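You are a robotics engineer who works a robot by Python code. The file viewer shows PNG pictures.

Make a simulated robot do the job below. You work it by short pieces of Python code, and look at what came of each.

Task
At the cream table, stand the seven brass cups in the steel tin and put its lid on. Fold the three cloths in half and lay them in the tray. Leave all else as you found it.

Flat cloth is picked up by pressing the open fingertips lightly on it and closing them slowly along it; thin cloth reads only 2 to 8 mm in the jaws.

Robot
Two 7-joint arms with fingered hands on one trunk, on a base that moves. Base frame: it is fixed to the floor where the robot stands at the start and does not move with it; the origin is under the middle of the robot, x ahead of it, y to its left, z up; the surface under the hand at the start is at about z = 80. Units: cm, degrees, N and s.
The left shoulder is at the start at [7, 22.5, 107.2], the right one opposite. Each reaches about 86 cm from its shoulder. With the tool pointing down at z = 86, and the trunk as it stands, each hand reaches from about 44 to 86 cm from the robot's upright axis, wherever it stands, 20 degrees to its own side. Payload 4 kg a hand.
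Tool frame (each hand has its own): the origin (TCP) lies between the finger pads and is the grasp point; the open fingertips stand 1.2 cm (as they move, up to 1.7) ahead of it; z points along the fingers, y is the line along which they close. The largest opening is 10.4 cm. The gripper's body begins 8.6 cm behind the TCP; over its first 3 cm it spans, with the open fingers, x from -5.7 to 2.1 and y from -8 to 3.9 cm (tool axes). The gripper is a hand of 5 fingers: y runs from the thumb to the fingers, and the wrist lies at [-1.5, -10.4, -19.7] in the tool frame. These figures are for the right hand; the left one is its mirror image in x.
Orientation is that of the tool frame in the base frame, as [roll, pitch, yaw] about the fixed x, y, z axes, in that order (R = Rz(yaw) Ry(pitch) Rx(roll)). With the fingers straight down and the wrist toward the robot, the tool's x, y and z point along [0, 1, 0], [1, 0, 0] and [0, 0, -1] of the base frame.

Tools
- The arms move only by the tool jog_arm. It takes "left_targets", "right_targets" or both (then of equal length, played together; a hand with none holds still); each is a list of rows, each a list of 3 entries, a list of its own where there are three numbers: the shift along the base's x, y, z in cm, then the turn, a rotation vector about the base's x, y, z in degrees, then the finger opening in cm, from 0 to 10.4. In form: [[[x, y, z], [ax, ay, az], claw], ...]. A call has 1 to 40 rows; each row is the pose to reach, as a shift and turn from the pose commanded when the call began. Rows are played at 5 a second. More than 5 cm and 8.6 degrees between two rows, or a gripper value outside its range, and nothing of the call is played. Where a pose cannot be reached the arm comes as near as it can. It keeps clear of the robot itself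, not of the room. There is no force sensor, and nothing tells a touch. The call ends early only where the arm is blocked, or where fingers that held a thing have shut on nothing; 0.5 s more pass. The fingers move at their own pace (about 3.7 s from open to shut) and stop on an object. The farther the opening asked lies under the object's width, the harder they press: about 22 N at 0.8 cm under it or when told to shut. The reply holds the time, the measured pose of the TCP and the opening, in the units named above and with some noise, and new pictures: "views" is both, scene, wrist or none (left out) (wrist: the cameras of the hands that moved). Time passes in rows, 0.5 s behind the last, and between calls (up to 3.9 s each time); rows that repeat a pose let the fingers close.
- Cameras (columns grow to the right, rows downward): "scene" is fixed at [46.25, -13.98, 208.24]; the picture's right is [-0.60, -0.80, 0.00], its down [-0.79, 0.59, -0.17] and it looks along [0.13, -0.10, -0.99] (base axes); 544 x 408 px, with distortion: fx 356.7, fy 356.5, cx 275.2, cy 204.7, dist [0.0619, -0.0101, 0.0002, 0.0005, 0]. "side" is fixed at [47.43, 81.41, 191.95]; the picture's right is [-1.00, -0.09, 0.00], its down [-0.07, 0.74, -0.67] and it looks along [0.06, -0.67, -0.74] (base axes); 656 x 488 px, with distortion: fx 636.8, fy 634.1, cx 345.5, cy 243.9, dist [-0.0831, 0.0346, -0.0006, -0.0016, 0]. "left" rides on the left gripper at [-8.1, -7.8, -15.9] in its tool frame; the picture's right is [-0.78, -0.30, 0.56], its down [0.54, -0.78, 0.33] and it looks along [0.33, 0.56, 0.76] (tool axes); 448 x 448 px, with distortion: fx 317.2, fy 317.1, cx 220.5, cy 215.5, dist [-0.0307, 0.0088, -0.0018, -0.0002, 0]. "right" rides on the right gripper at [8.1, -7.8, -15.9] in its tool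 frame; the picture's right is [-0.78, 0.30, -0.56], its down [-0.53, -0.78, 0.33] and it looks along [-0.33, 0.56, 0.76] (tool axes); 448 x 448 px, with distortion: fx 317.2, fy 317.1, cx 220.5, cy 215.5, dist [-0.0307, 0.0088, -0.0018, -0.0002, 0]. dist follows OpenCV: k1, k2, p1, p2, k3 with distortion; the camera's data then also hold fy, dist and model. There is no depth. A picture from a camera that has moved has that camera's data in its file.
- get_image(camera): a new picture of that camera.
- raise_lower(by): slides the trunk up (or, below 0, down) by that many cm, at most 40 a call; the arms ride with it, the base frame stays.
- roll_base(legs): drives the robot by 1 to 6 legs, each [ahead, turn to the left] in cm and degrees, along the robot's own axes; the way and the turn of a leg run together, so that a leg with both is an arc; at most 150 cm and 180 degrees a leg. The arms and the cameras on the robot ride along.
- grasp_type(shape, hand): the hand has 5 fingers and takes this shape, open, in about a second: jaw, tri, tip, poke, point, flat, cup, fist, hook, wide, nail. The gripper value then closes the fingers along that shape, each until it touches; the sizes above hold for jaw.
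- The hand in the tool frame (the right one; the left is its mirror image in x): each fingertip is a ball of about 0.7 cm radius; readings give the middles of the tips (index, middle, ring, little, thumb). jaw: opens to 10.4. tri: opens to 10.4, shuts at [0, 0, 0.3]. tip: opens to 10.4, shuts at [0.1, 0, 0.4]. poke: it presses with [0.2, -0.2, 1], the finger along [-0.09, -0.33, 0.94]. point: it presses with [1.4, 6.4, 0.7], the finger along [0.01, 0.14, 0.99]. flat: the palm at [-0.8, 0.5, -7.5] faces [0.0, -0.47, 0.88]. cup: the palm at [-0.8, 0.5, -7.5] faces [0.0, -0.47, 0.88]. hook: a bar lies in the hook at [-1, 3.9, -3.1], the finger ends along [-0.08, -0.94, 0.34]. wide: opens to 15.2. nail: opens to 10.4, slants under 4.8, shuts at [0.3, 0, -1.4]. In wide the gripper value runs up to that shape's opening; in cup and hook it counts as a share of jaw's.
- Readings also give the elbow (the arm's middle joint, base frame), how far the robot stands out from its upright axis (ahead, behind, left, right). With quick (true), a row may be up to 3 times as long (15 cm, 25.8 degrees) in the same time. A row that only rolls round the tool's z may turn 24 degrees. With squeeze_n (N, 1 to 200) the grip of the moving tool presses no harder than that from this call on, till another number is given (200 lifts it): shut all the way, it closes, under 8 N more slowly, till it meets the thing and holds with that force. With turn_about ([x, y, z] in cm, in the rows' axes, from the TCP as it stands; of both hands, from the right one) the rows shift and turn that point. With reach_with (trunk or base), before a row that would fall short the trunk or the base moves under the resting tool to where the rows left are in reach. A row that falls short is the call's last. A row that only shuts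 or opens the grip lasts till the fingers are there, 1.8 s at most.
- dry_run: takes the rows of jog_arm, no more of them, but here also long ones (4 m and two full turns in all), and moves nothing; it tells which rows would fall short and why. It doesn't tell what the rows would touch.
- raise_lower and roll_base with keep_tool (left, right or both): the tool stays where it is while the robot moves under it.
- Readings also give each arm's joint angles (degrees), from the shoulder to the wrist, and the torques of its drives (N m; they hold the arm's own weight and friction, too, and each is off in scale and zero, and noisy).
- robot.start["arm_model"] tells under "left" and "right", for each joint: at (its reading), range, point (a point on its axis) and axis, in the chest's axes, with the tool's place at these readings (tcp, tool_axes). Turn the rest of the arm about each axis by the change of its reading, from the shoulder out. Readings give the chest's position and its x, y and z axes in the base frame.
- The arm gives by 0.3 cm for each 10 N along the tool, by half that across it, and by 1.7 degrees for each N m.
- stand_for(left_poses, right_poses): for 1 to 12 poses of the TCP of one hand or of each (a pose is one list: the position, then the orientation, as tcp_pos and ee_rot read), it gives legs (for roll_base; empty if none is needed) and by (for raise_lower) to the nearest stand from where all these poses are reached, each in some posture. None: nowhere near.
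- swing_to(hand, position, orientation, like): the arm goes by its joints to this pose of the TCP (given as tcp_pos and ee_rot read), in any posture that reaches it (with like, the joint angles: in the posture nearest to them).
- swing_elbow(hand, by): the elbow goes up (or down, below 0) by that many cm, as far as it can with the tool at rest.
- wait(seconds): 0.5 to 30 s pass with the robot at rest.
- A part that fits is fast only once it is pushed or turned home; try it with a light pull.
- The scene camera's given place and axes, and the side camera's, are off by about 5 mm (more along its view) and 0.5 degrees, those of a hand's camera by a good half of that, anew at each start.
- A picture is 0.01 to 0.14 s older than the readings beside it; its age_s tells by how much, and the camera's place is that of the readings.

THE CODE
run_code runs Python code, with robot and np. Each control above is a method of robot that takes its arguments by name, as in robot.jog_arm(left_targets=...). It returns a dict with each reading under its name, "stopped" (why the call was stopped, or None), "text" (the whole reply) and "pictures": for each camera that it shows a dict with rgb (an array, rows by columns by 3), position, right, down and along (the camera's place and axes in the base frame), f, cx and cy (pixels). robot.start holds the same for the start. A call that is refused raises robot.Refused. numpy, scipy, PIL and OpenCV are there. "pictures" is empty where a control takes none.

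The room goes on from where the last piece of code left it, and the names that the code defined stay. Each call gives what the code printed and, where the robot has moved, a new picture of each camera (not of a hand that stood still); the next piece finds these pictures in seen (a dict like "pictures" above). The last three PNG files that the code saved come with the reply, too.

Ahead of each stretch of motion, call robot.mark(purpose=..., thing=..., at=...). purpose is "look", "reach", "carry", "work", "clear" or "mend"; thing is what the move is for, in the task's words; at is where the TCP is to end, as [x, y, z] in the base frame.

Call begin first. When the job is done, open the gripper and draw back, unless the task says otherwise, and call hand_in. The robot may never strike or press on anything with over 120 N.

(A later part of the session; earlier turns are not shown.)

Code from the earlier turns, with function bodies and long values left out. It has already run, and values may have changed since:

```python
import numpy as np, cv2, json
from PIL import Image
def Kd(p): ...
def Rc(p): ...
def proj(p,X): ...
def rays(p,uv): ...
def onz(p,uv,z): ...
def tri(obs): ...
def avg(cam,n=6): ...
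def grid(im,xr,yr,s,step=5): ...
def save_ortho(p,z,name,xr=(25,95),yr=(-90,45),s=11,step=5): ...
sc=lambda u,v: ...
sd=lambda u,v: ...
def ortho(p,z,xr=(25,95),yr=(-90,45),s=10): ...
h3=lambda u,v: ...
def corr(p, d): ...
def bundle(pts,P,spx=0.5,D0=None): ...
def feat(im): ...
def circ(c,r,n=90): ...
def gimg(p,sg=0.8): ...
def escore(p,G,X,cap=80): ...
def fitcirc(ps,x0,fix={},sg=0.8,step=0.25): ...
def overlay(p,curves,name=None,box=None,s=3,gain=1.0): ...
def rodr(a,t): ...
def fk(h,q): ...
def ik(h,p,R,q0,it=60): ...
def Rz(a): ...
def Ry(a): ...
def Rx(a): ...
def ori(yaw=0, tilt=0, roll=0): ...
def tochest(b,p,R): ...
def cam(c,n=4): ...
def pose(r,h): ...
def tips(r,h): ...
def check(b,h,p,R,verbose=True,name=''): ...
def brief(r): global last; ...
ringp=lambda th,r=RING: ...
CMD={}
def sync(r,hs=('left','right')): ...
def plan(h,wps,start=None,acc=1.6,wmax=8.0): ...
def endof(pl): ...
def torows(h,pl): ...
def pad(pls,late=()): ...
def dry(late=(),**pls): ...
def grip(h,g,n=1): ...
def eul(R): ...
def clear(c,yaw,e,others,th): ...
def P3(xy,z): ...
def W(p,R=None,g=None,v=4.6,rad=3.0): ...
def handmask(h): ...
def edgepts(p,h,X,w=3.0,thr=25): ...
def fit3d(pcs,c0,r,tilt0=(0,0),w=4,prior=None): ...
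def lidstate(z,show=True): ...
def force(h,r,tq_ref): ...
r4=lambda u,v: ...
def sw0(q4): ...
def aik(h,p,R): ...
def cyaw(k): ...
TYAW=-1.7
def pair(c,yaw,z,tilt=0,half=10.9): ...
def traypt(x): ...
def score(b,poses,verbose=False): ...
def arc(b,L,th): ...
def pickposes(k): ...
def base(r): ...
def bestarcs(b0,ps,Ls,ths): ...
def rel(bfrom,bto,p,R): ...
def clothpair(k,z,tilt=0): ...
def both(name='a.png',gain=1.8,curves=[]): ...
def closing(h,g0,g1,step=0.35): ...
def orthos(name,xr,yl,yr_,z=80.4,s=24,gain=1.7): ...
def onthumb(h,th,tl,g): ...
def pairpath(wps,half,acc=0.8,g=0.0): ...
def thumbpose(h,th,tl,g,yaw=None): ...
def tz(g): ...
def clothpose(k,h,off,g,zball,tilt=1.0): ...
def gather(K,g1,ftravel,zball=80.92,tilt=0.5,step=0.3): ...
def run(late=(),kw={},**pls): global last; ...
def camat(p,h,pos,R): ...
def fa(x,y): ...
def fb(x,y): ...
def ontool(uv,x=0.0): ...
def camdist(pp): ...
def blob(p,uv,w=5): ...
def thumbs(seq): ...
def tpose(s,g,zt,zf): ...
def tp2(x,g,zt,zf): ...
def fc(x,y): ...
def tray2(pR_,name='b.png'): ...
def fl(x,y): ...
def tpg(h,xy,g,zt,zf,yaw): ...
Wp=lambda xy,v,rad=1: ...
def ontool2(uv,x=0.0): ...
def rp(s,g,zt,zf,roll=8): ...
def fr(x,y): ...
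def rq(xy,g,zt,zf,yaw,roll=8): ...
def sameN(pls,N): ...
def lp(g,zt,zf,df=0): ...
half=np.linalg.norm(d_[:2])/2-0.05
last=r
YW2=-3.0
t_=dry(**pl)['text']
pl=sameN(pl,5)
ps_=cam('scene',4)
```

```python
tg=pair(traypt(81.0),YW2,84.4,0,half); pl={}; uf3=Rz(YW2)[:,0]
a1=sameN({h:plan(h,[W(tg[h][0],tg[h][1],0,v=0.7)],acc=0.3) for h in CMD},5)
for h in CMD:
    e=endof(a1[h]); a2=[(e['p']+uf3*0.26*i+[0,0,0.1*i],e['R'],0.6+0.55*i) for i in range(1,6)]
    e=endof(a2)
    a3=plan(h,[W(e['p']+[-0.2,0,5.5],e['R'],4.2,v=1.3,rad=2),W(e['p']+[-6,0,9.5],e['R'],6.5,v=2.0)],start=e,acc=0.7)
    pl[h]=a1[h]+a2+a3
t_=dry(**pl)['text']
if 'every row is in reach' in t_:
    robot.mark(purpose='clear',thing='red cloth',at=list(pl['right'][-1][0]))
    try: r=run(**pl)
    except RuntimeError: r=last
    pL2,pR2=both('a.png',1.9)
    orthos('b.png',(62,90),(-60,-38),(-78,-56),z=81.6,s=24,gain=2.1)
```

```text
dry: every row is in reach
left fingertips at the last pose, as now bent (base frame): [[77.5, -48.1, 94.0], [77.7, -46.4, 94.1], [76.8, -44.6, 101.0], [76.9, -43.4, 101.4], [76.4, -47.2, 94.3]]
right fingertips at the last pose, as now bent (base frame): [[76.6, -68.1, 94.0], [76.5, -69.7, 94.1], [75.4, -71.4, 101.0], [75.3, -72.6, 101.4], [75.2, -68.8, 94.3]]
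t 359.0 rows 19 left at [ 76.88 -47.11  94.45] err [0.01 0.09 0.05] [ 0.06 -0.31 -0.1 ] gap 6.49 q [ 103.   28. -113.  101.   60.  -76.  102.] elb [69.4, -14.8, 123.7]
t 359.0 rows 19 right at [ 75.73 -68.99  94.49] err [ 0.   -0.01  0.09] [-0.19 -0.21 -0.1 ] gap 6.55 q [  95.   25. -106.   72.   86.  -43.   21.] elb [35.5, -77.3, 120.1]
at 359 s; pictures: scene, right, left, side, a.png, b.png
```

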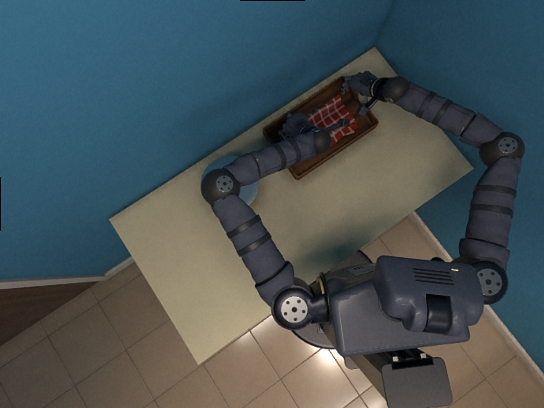

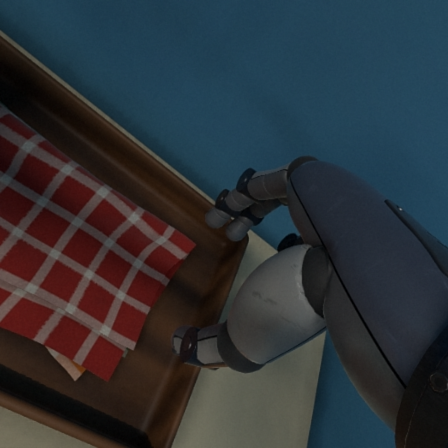

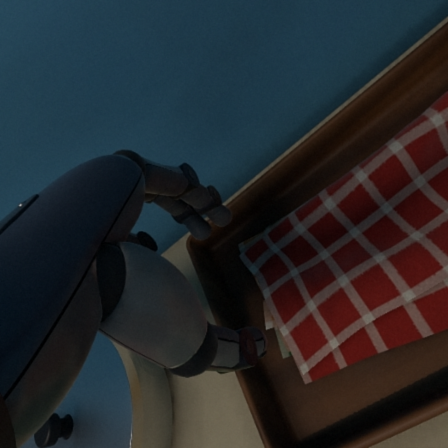

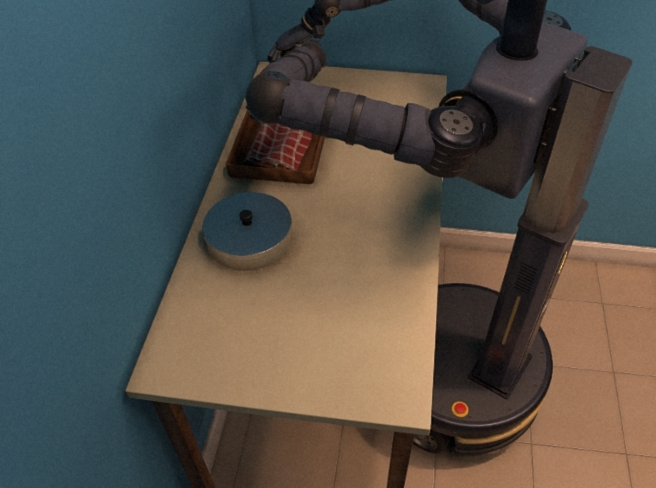

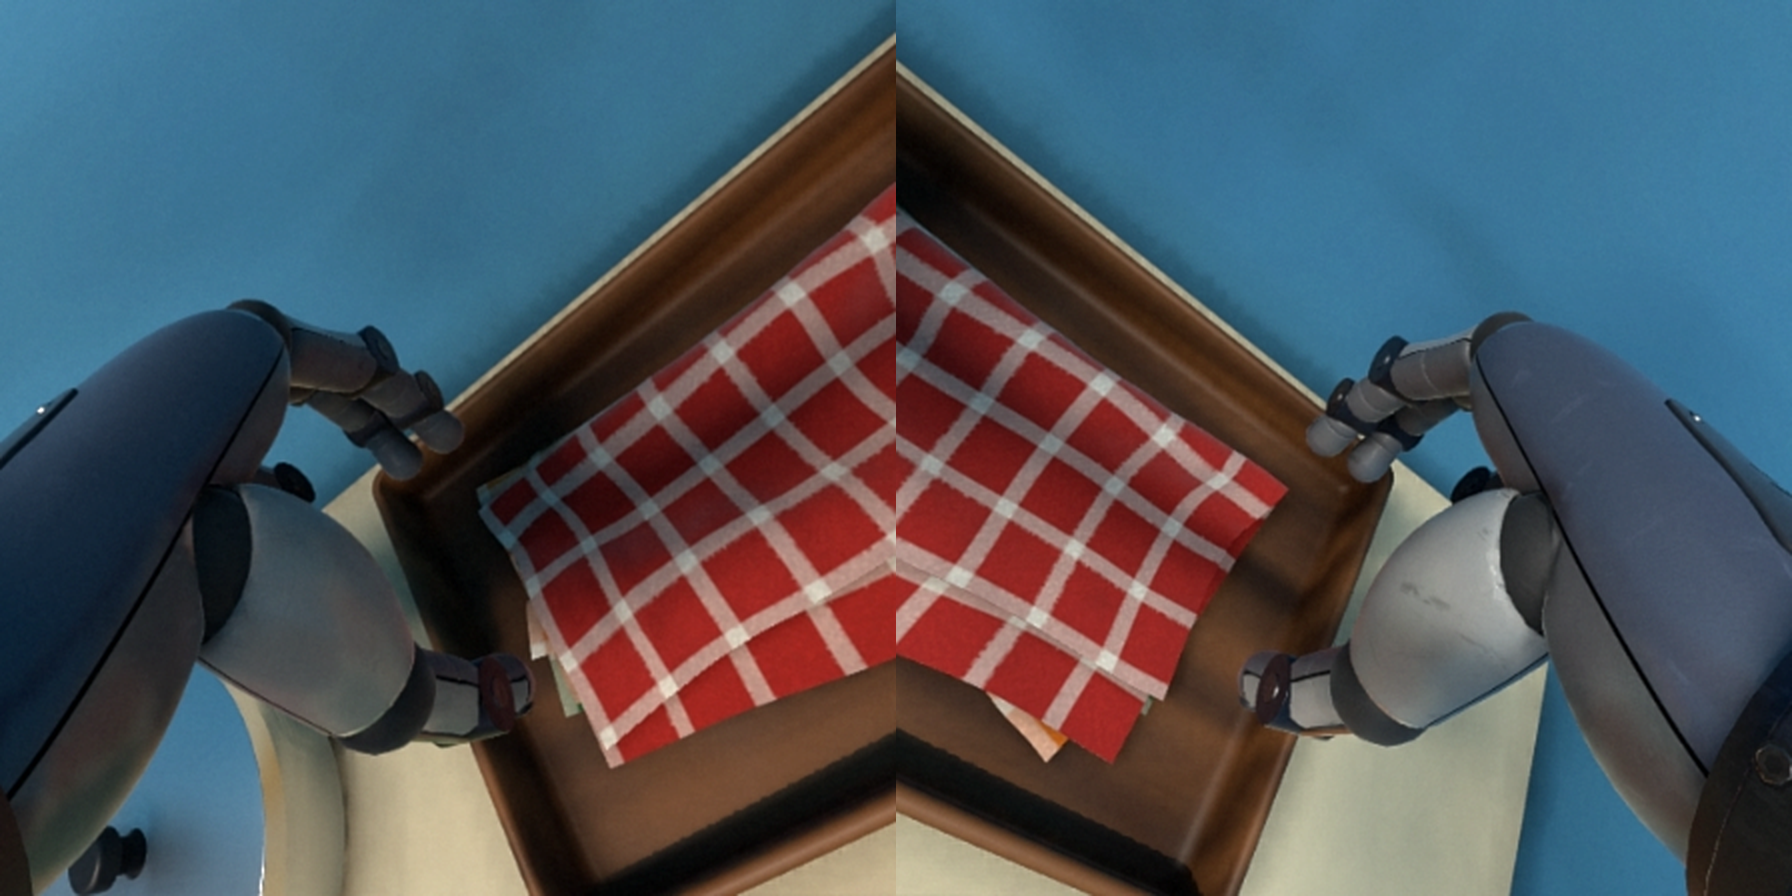

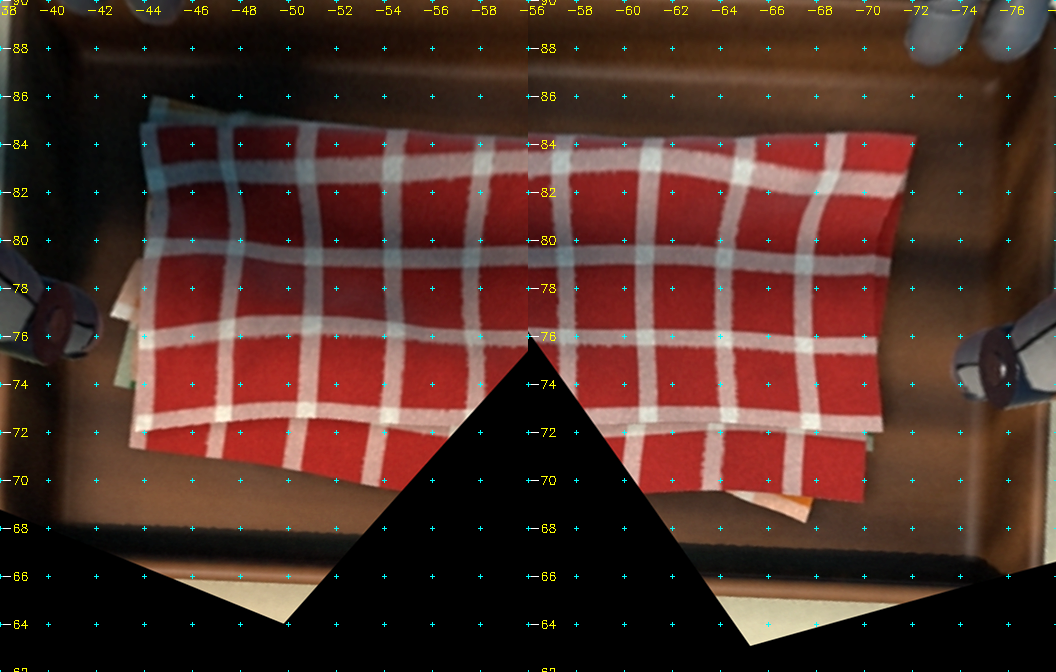

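```python
import inspect
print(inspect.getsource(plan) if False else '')
tg=pair(traypt(59),TYAW,98.3,0,10.9)
print({h:(np.round(tg[h][0],1)) for h in tg})
pl={h:plan(h,[W(*tg[h],g=10.4,v=2.5)]) for h in ('left','right')}
print({h:len(pl[h]) for h in pl})
try:
    print(dry(**pl)['text'][:1200])
except Exception as e:
    print('err',e)
```

```text
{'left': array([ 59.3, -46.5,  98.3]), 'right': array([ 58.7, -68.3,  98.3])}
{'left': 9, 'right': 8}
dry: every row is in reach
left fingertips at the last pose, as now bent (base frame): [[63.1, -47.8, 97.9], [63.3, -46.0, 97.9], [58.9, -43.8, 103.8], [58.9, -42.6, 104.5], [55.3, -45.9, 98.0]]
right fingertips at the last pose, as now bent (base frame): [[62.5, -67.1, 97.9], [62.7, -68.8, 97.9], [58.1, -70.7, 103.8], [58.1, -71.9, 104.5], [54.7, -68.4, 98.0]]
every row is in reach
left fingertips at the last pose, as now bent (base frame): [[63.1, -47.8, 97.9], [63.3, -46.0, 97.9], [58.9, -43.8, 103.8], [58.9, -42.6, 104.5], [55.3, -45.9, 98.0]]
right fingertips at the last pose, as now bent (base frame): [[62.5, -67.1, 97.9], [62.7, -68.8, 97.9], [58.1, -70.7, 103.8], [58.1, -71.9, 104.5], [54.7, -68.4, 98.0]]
at 359 s; pictures: scene, side
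```

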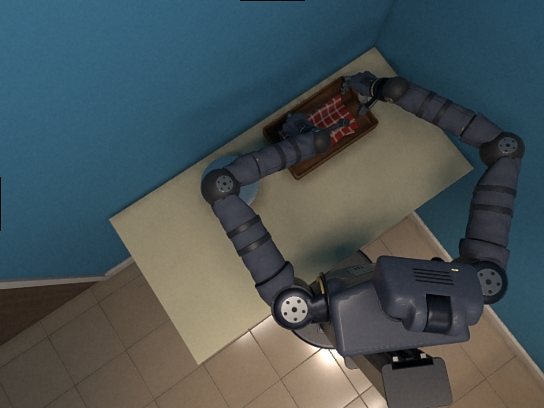

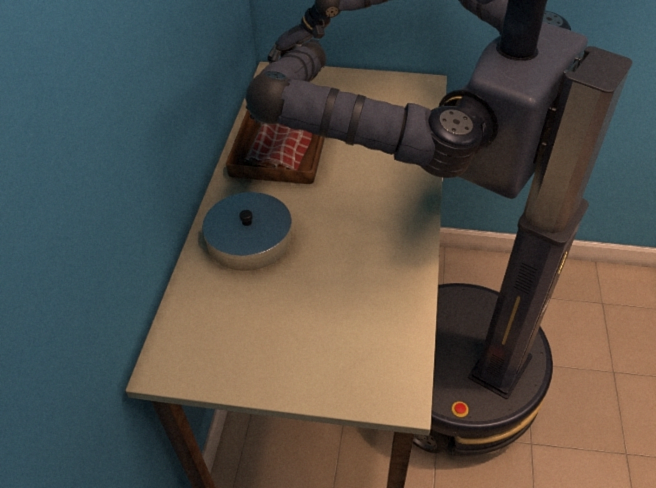

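```python
robot.mark(purpose='clear',thing='folded cloths in the tray',at=[59.0,-57.4,98.3])
r=run(**pl)
print(last['text'][:1500] if isinstance(last,dict) else r)
```

```text
t 361.2 rows 9 left at [ 59.3  -46.41  98.29] err [-0.03  0.07 -0.01] [ 0.19 -0.12  0.1 ] gap 9.83 q [ 108.   17. -106.  124.   70.  -96.  129.] elb [67.6, -20.6, 127.1]
t 361.2 rows 9 right at [ 58.66 -68.19  98.33] err [-0.02  0.08  0.03] [ 0.01 -0.2   0.  ] gap 10.05 q [ 106.   53. -109.  114.   75.  -48.   36.] elb [20.7, -83.6, 123.1]
time: 361.2
left_tcp_pos: [59.3, -46.41, 98.29]
left_ee_rot: [179.9, -0.2, 83.4]
left_finger_gap: 9.83
left_shape: tri
left_fingertips: [[-0.91, 5.89, 0.25], [0.82, 5.94, 0.4], [2.52, -0.72, -5.46], [3.69, -0.86, -6.23], [0.03, -5.92, 0.14]]
left_joint angles: [107.6, 17.0, -105.6, 123.8, 69.5, -95.6, 129.1]
left_joint torques: [11.83, 1.66, 6.55, -1.44, -0.88, -0.83, -0.17]
left_elbow: [67.6, -20.6, 127.1]
right_tcp_pos: [58.66, -68.19, 98.33]
right_ee_rot: [179.8, 0.0, 93.3]
right_finger_gap: 10.05
right_shape: tri
right_fingertips: [[0.88, 5.78, 0.31], [-0.79, 5.82, 0.44], [-2.45, -0.69, -5.48], [-3.72, -0.77, -6.24], [0.05, -6.01, 0.1]]
right_joint angles: [105.7, 52.9, -109.3, 114.0, 74.9, -48.0, 36.0]
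right_joint torques: [15.62, -3.26, 7.14, -0.98, -0.22, 0.61, 0.0]
right_elbow: [20.7, -83.6, 123.1]
left joints allow a turn about the tool's z of: [280.0, -60.0]
right joints allow a turn about the tool's z of: [150.0, -190.0]
trunk travel left (down, up): [-67.4, 26.6]
robot x, y, heading: [19.89, -28.47, -29.7]
stands out: [61.0, 27.0, 37.0, 55.0]
chest position: [19.87, -28.47, 117.94]
chest axes: [[0.8714, -0.4905, -0.0002], [0.4905, 0.8714, 0.0001], [0.0001, -0.0002, 1.0]]
at 361 s; pictures: scene, right, left, side
```

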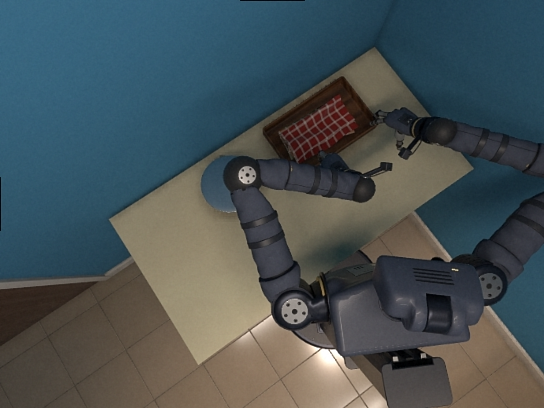

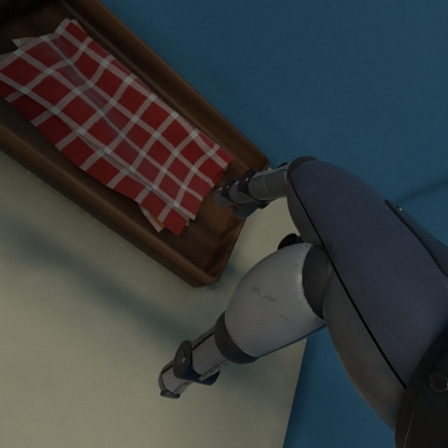

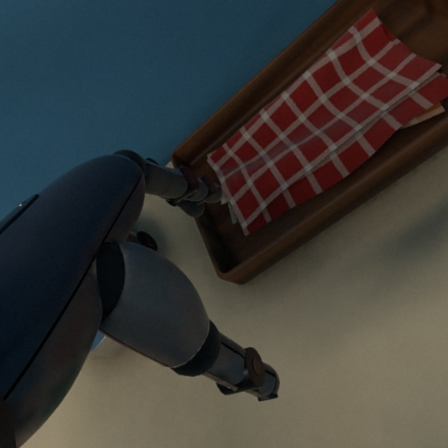

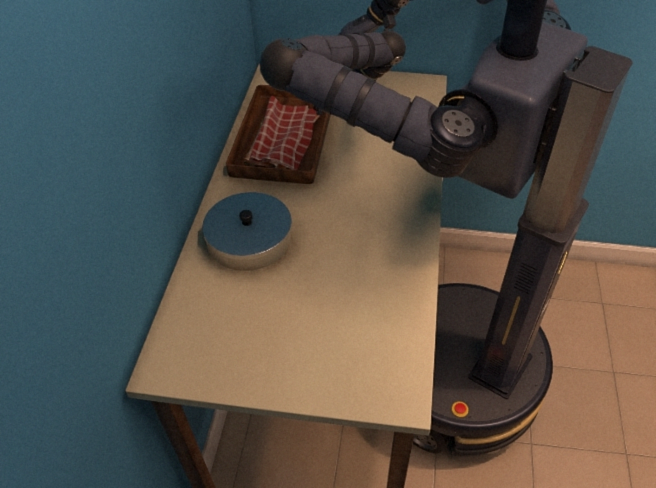

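```python
from PIL import Image
p0=robot.start['pictures']
s1=robot.get_image(camera='side')['pictures']['side']['rgb']
c1=robot.get_image(camera='scene')['pictures']['scene']['rgb']
def crop(a,b,k): 
    im=Image.fromarray(np.asarray(a).astype(np.uint8)).crop(b); return im.resize((im.width*k,im.height*k),Image.LANCZOS)
b=(110,40,470,440)
A=crop(p0['side']['rgb'],b,2);B=crop(s1,b,2)
im=Image.new('RGB',(A.width*2,A.height));im.paste(A,(0,0));im.paste(B,(A.width,0));im.save('cmp_side.png')
b=(170,40,420,250)
A=crop(p0['scene']['rgb'],b,3);B=crop(c1,b,3)
im=Image.new('RGB',(A.width*2,A.height));im.paste(A,(0,0));im.paste(B,(A.width,0));im.save('cmp_scene.png')
```

```text
at 361 s; pictures: cmp_side.png, cmp_scene.png
```

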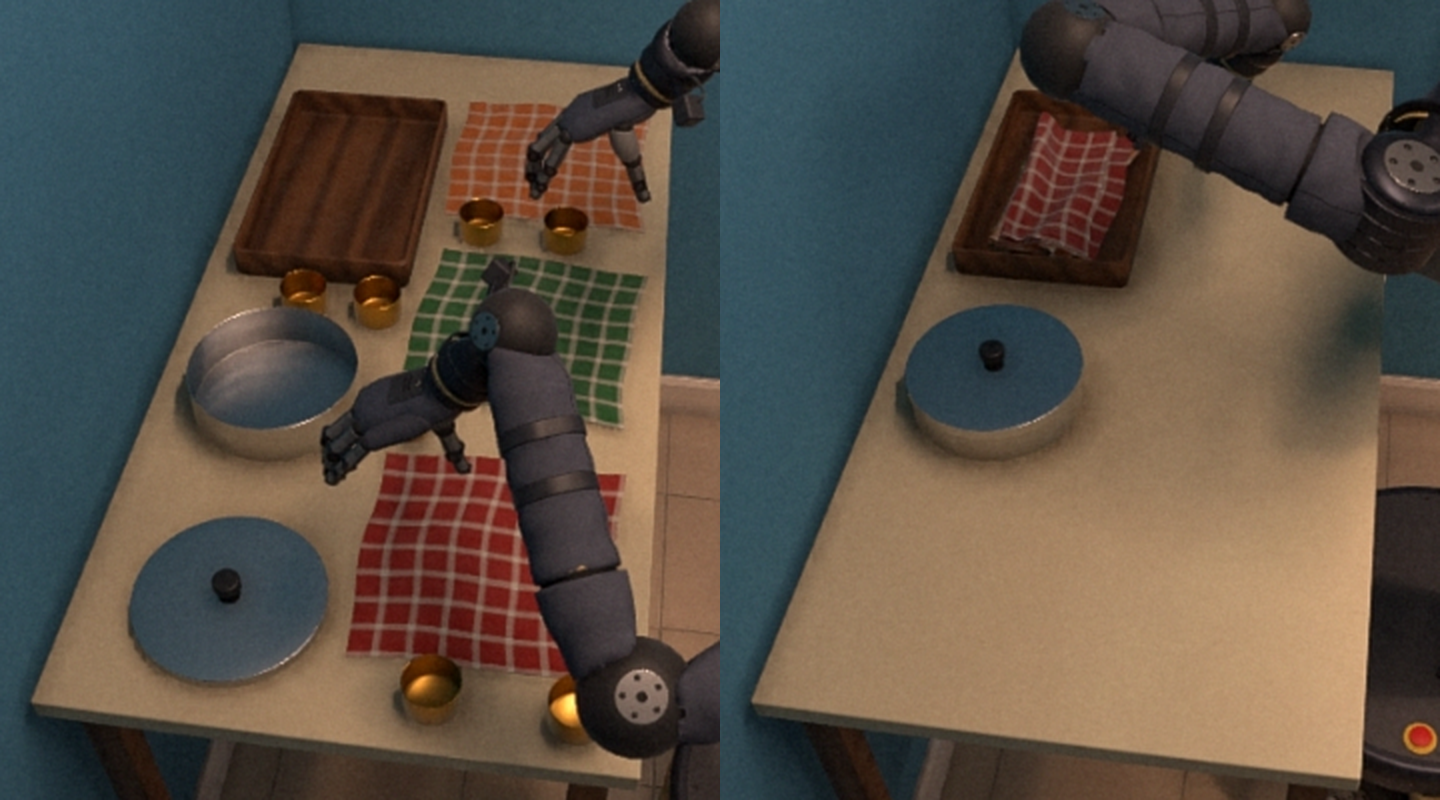

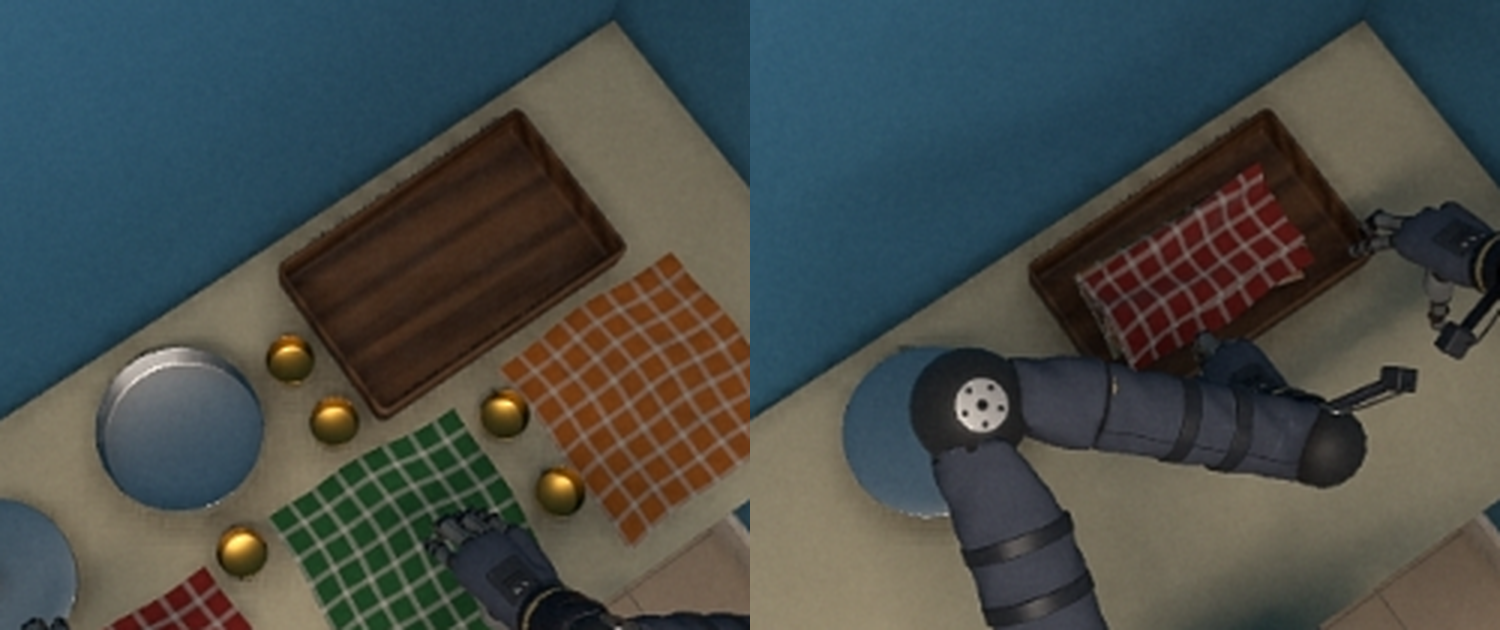

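Request:
hand_in()

```text
Handed in.
```

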